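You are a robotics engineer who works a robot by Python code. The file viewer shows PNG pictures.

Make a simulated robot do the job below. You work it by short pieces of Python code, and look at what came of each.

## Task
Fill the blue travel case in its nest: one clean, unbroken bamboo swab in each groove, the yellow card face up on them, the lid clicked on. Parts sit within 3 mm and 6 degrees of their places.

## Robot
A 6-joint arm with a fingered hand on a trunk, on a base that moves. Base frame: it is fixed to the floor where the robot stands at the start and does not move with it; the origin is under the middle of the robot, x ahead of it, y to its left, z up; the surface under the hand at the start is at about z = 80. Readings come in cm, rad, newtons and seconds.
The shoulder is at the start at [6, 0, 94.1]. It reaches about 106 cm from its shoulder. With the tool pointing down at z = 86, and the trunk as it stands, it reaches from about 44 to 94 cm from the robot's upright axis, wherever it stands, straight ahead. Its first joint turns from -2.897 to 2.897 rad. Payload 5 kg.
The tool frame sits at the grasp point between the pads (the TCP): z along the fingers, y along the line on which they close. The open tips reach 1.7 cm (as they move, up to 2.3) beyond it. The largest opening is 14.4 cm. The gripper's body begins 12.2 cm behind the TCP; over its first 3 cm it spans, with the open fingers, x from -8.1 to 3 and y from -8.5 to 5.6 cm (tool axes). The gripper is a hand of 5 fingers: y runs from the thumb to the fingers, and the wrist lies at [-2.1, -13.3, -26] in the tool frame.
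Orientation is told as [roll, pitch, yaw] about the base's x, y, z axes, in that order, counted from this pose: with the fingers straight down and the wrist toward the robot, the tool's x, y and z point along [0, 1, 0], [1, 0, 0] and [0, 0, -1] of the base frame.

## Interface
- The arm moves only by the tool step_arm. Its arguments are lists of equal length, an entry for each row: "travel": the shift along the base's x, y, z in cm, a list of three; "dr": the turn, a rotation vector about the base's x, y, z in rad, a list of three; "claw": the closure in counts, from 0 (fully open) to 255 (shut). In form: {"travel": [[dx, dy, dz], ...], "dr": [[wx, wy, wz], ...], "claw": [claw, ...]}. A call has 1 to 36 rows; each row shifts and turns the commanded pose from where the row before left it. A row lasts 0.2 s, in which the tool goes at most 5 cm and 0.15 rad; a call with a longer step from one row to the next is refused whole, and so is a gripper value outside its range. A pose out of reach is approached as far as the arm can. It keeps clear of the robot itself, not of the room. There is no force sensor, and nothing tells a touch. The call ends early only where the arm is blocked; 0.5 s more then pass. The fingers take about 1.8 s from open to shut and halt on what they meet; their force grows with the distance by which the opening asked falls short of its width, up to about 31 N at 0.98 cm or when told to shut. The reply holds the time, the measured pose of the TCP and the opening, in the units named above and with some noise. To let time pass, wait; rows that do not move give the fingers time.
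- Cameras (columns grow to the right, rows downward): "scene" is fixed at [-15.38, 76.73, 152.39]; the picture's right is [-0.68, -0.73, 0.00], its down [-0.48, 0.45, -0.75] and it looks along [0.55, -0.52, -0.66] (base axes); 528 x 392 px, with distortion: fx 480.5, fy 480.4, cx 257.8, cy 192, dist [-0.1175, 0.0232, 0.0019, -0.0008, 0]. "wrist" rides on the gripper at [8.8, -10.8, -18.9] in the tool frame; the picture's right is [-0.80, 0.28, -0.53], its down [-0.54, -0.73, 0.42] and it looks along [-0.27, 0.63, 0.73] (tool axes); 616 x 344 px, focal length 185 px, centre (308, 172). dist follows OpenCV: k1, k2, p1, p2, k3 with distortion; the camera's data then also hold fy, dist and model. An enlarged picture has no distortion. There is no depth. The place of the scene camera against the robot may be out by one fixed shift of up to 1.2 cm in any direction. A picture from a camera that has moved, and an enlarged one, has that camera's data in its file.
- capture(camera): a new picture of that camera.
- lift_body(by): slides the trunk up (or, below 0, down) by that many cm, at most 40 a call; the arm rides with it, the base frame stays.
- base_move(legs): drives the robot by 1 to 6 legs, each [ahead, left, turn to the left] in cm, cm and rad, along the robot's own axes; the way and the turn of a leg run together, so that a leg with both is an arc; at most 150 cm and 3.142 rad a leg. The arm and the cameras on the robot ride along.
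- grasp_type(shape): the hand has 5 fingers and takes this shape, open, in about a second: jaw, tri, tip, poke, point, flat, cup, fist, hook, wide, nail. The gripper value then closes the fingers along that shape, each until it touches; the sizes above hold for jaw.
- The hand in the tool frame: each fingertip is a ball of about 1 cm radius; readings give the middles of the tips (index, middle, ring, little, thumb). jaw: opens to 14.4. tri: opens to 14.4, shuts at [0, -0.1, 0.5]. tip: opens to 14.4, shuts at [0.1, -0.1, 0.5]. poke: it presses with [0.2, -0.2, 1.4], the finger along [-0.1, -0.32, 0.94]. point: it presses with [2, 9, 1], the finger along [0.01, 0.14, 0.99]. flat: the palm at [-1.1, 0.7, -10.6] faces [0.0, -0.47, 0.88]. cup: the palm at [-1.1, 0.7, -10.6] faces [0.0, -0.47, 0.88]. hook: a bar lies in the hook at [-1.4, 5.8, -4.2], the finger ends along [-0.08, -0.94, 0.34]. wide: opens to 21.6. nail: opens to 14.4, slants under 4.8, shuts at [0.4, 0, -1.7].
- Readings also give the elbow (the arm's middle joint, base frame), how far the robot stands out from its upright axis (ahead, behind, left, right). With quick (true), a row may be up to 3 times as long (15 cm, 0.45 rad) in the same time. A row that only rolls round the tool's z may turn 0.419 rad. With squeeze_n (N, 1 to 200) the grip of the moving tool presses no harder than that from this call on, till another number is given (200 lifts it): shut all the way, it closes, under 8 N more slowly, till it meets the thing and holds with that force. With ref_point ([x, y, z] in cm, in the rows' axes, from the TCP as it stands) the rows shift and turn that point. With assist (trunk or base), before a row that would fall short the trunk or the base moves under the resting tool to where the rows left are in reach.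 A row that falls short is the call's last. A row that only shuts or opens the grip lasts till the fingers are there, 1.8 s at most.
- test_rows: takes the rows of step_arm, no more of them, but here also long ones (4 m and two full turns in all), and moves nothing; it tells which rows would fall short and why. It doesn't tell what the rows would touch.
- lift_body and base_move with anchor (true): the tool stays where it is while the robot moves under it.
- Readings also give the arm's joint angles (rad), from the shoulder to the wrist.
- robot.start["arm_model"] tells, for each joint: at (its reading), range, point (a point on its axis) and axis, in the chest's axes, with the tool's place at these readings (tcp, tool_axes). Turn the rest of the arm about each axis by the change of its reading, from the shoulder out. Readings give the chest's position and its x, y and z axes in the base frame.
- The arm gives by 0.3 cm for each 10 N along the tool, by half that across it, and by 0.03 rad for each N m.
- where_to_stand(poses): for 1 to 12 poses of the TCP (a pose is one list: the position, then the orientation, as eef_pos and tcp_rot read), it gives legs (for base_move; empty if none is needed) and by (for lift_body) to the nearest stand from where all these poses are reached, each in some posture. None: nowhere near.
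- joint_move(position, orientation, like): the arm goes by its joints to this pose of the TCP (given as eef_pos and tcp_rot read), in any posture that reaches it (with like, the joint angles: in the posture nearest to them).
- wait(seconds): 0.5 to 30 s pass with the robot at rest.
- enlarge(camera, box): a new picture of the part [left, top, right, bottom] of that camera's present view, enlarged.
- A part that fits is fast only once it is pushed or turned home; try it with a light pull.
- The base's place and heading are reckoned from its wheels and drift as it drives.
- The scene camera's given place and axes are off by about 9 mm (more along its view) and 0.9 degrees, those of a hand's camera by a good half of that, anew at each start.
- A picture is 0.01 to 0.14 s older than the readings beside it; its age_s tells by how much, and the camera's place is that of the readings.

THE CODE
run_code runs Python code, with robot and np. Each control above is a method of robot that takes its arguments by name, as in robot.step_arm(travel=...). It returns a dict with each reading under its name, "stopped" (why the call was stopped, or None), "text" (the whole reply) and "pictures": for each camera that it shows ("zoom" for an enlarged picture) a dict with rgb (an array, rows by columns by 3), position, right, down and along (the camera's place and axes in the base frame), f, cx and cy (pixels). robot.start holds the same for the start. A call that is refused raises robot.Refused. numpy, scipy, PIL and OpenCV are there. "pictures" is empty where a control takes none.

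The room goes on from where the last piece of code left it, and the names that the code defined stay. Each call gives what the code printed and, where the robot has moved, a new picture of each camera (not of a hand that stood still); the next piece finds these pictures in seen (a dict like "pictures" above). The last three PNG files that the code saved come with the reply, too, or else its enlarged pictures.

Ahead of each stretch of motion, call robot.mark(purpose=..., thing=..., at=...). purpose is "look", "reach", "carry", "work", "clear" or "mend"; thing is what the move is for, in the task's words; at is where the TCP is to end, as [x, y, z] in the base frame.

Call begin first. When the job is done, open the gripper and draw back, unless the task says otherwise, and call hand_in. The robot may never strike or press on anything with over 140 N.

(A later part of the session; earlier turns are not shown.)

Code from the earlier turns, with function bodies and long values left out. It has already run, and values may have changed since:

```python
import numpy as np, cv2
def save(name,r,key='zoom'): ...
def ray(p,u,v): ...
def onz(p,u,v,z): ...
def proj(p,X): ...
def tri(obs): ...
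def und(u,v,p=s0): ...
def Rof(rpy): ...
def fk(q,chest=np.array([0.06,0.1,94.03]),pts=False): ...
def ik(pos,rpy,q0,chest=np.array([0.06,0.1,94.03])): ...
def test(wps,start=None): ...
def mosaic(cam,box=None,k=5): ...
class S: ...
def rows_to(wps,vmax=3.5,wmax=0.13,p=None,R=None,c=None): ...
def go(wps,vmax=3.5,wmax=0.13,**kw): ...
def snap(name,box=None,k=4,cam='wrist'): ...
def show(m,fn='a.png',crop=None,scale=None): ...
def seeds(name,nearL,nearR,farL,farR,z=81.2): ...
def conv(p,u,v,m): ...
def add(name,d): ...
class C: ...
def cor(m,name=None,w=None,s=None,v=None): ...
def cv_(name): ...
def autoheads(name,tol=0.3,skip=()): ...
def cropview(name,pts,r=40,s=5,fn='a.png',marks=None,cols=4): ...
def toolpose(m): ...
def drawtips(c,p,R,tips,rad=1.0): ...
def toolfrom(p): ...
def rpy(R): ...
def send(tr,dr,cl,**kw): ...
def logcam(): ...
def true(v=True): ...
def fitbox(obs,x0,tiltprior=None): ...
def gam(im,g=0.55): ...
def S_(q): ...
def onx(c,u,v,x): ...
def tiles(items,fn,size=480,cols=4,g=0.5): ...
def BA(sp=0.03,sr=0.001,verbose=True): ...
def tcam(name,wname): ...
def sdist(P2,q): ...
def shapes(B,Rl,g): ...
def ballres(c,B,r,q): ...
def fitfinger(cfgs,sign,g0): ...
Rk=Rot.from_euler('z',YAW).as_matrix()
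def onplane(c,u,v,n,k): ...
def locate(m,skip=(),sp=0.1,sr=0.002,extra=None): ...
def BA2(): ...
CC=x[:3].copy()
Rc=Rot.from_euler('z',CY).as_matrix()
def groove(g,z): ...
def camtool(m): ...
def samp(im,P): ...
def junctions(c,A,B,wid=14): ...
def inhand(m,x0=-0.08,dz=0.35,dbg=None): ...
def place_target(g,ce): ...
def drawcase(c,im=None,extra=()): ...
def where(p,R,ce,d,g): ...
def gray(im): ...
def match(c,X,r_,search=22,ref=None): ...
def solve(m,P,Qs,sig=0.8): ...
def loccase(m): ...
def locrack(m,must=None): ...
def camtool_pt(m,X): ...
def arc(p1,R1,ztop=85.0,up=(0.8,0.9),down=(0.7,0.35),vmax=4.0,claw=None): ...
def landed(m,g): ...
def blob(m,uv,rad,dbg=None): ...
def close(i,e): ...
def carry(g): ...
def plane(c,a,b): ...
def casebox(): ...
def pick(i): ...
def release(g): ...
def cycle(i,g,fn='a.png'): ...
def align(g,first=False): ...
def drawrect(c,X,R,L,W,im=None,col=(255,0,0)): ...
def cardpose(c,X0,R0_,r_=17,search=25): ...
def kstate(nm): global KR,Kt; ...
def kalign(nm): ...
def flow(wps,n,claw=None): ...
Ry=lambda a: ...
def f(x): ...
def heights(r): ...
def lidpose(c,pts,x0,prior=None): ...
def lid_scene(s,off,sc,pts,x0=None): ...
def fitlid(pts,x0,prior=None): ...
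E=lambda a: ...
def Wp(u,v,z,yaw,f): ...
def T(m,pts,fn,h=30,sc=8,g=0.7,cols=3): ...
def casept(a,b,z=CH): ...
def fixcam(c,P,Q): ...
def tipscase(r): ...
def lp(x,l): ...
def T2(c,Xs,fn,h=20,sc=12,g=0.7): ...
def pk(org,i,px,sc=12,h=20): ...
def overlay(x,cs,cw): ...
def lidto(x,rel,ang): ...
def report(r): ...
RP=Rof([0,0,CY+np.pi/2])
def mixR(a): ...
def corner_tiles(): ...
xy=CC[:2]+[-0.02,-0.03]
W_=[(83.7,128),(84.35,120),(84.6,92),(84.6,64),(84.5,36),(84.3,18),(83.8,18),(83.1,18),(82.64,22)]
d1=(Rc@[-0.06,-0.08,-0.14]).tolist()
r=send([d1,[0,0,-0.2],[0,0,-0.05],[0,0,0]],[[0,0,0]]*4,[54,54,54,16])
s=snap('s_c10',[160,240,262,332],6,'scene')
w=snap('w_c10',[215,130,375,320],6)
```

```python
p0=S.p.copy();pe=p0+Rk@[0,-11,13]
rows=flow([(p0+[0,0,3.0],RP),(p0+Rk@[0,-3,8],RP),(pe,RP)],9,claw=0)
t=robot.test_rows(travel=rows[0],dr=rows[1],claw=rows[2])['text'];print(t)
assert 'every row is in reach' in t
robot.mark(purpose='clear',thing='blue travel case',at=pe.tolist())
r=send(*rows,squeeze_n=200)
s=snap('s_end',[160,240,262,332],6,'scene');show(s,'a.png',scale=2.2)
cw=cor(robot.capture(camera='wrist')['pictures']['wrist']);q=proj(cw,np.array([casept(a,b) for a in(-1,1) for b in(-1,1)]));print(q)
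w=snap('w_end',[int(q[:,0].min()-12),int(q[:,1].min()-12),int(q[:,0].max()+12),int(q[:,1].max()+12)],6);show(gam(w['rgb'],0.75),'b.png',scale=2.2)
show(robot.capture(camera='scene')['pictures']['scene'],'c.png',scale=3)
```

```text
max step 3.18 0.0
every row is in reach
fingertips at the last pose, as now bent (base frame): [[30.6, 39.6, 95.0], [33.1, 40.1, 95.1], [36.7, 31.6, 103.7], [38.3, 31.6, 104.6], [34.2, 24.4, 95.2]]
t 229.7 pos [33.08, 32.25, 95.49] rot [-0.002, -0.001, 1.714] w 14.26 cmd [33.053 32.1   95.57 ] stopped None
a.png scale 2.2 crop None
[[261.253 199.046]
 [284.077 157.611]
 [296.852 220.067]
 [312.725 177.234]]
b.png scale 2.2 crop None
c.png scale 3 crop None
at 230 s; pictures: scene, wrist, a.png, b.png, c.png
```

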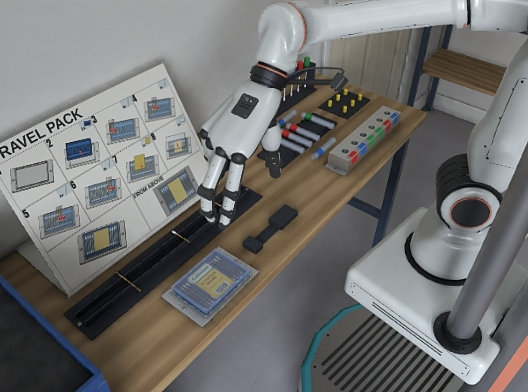

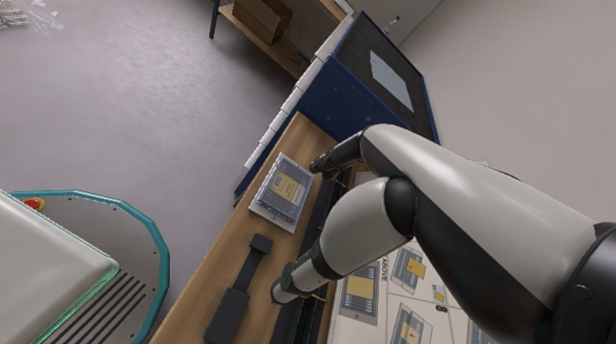

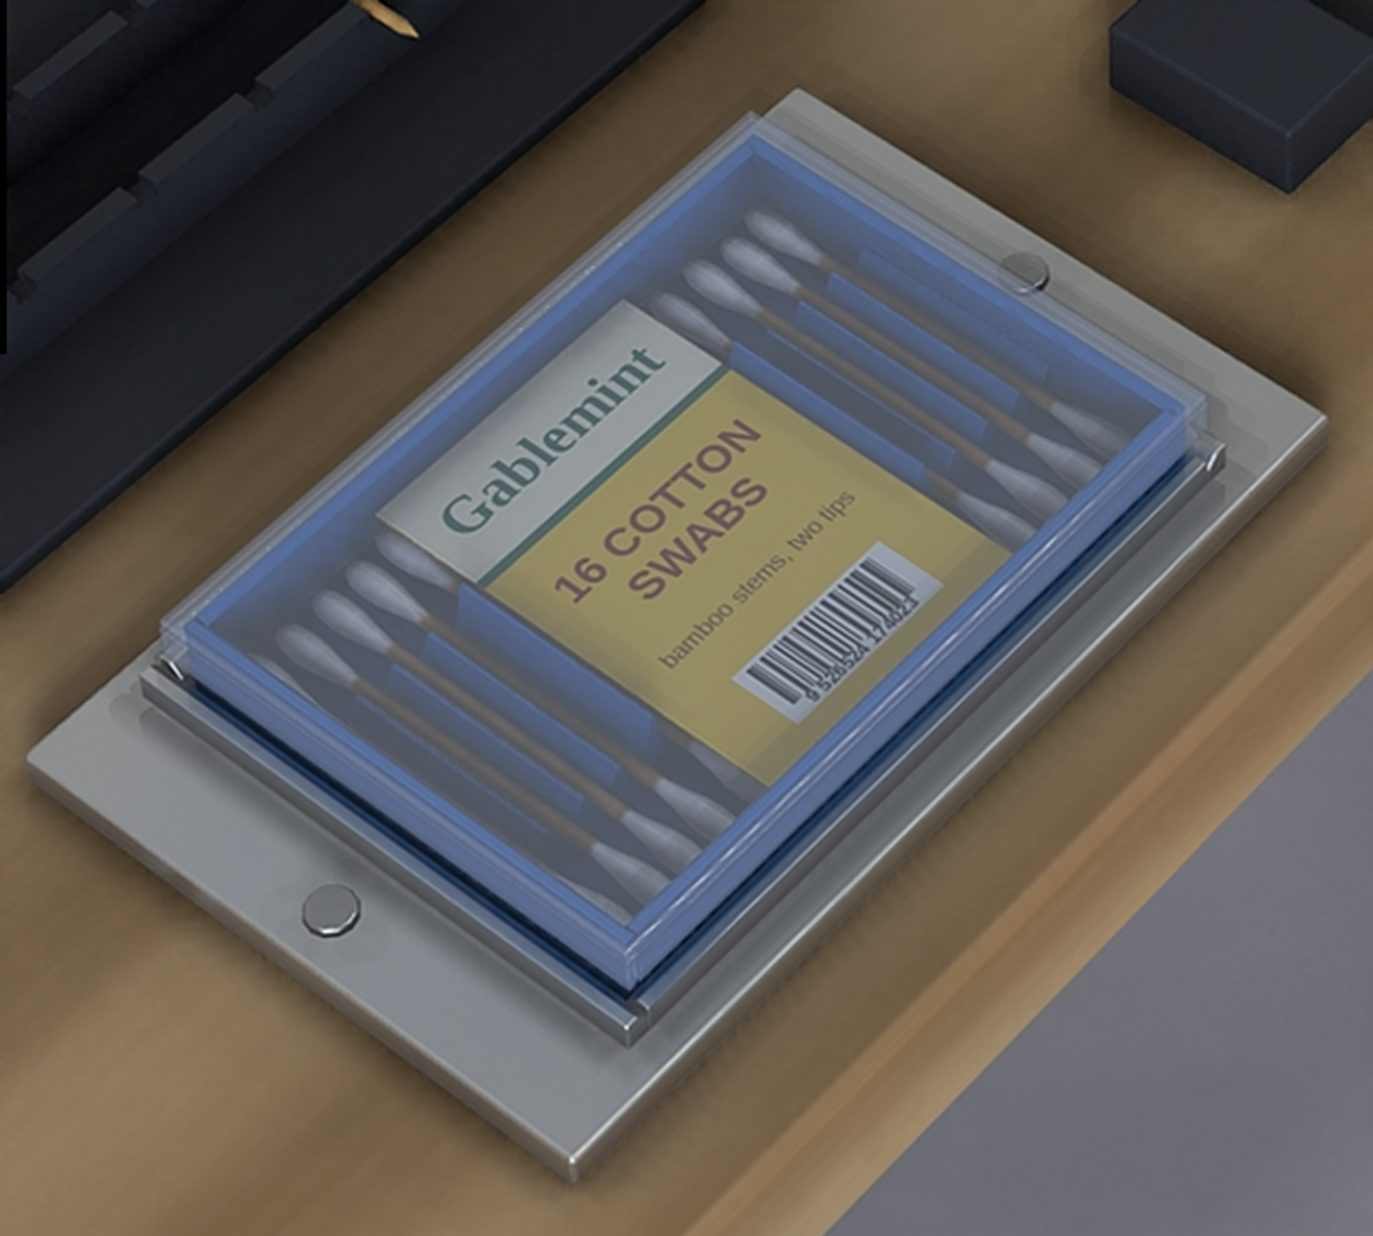

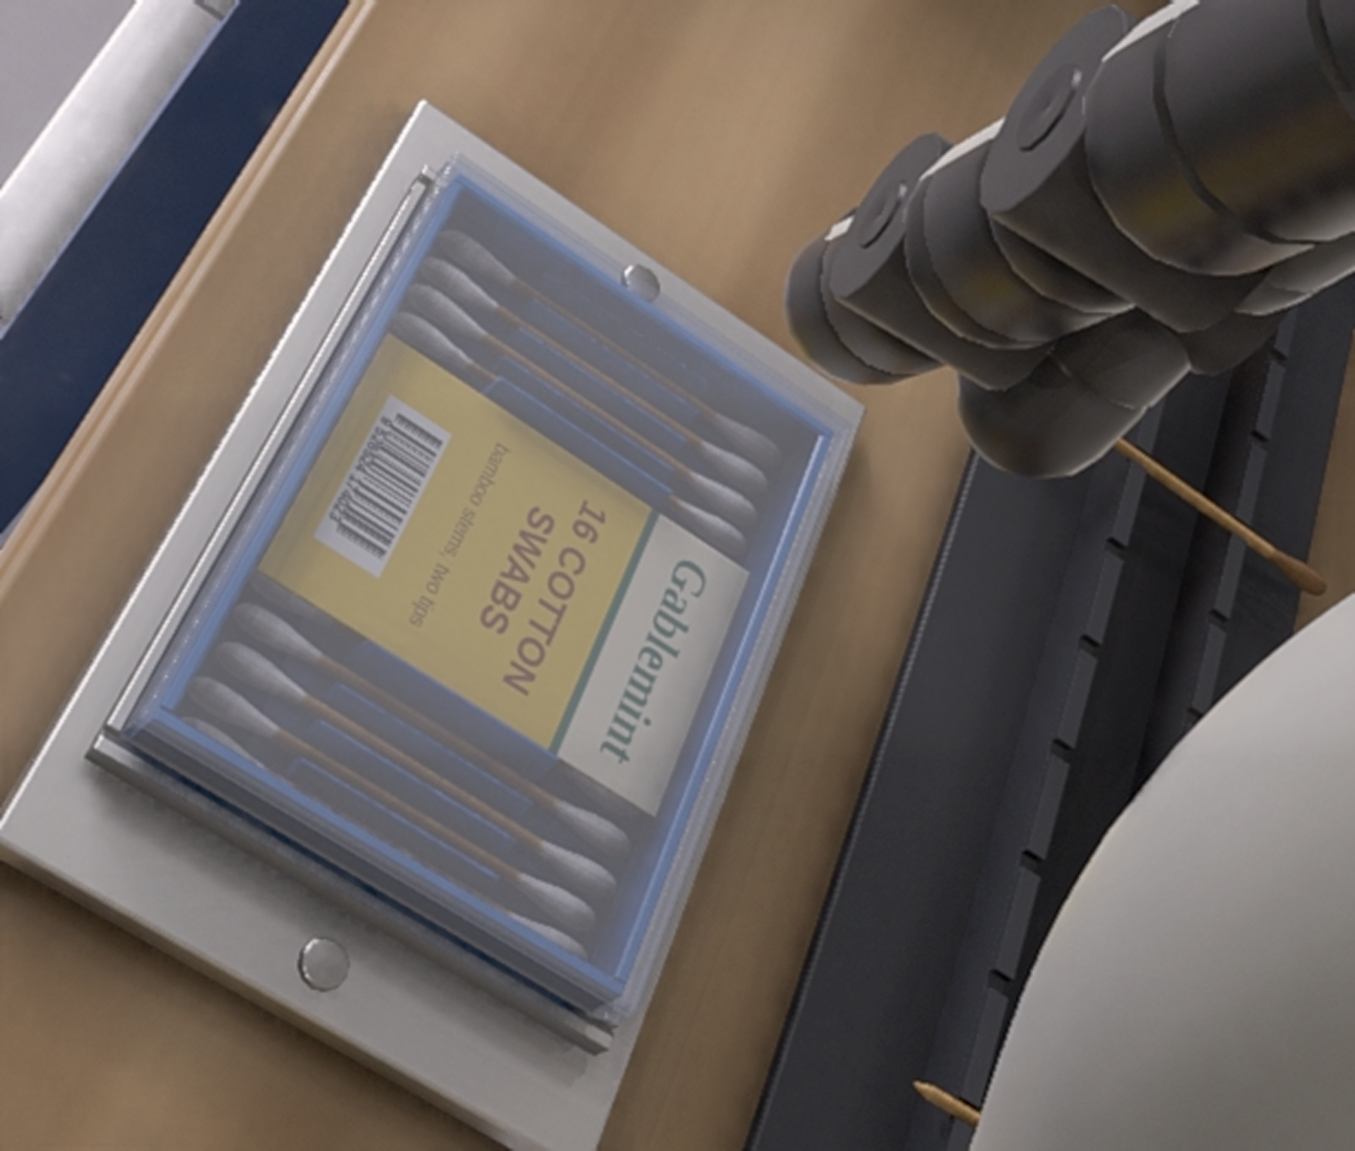

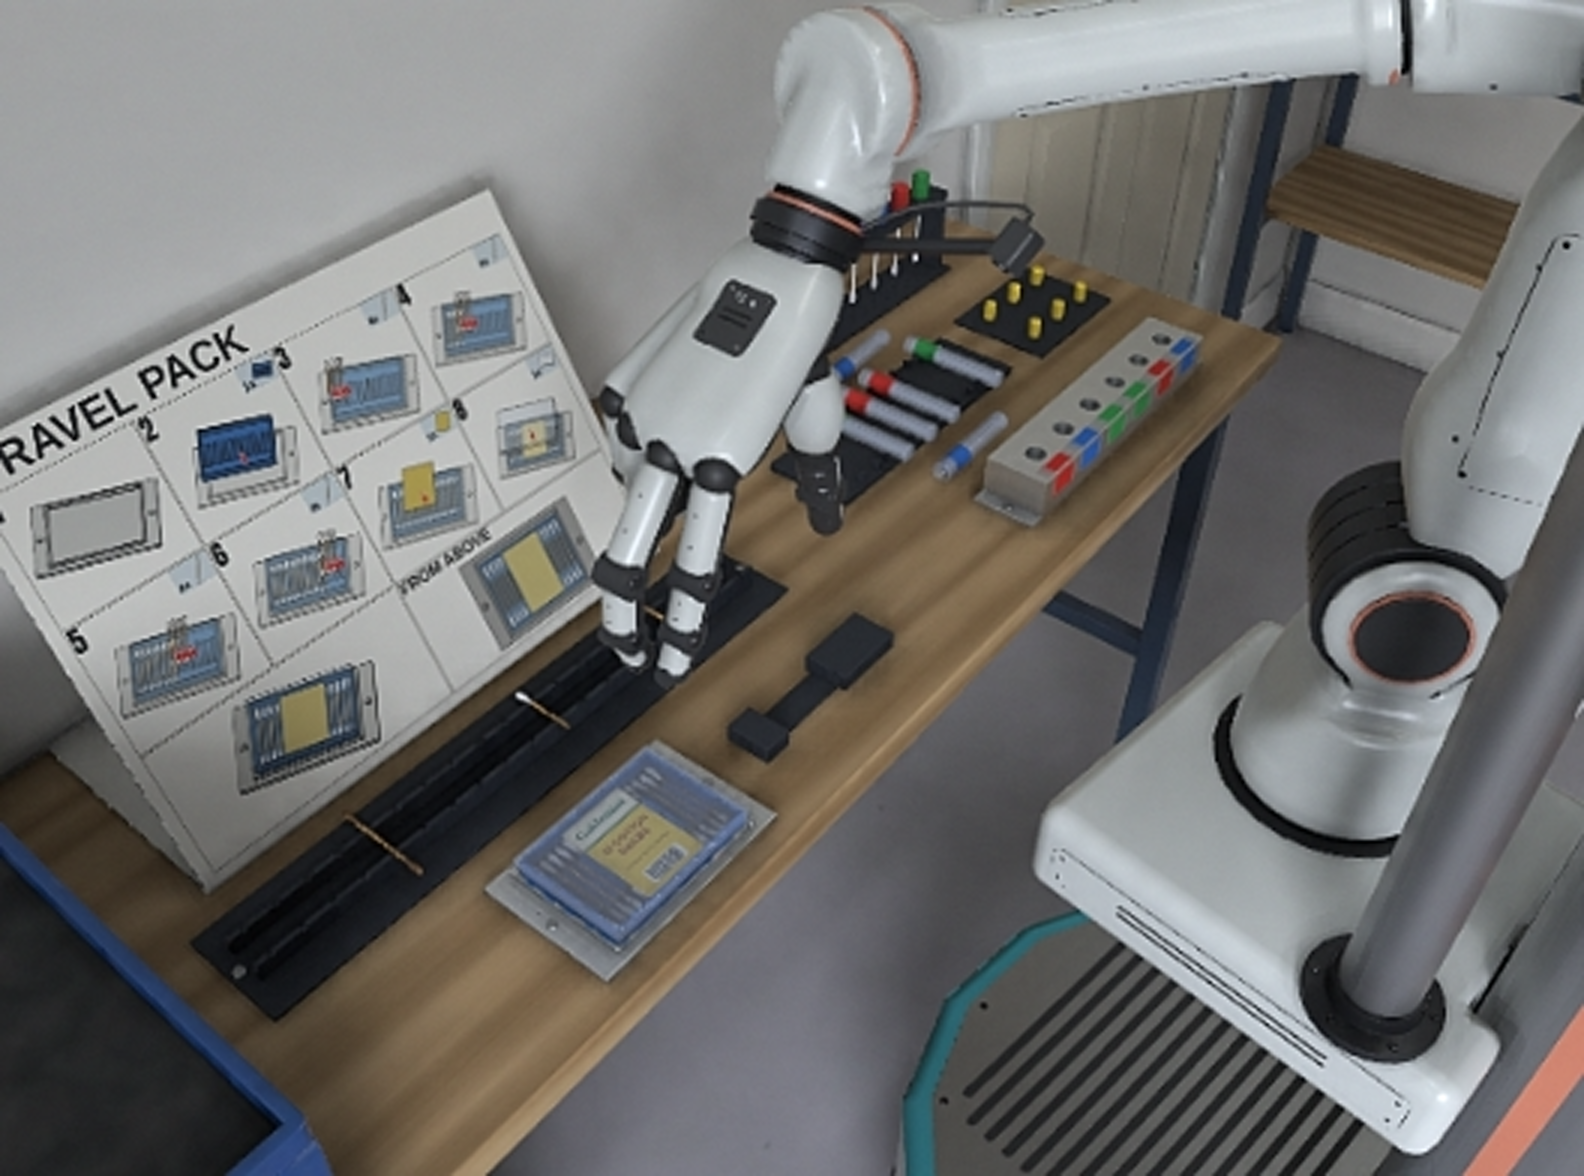

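Request:
hand_in()

```text
Handed in.
```

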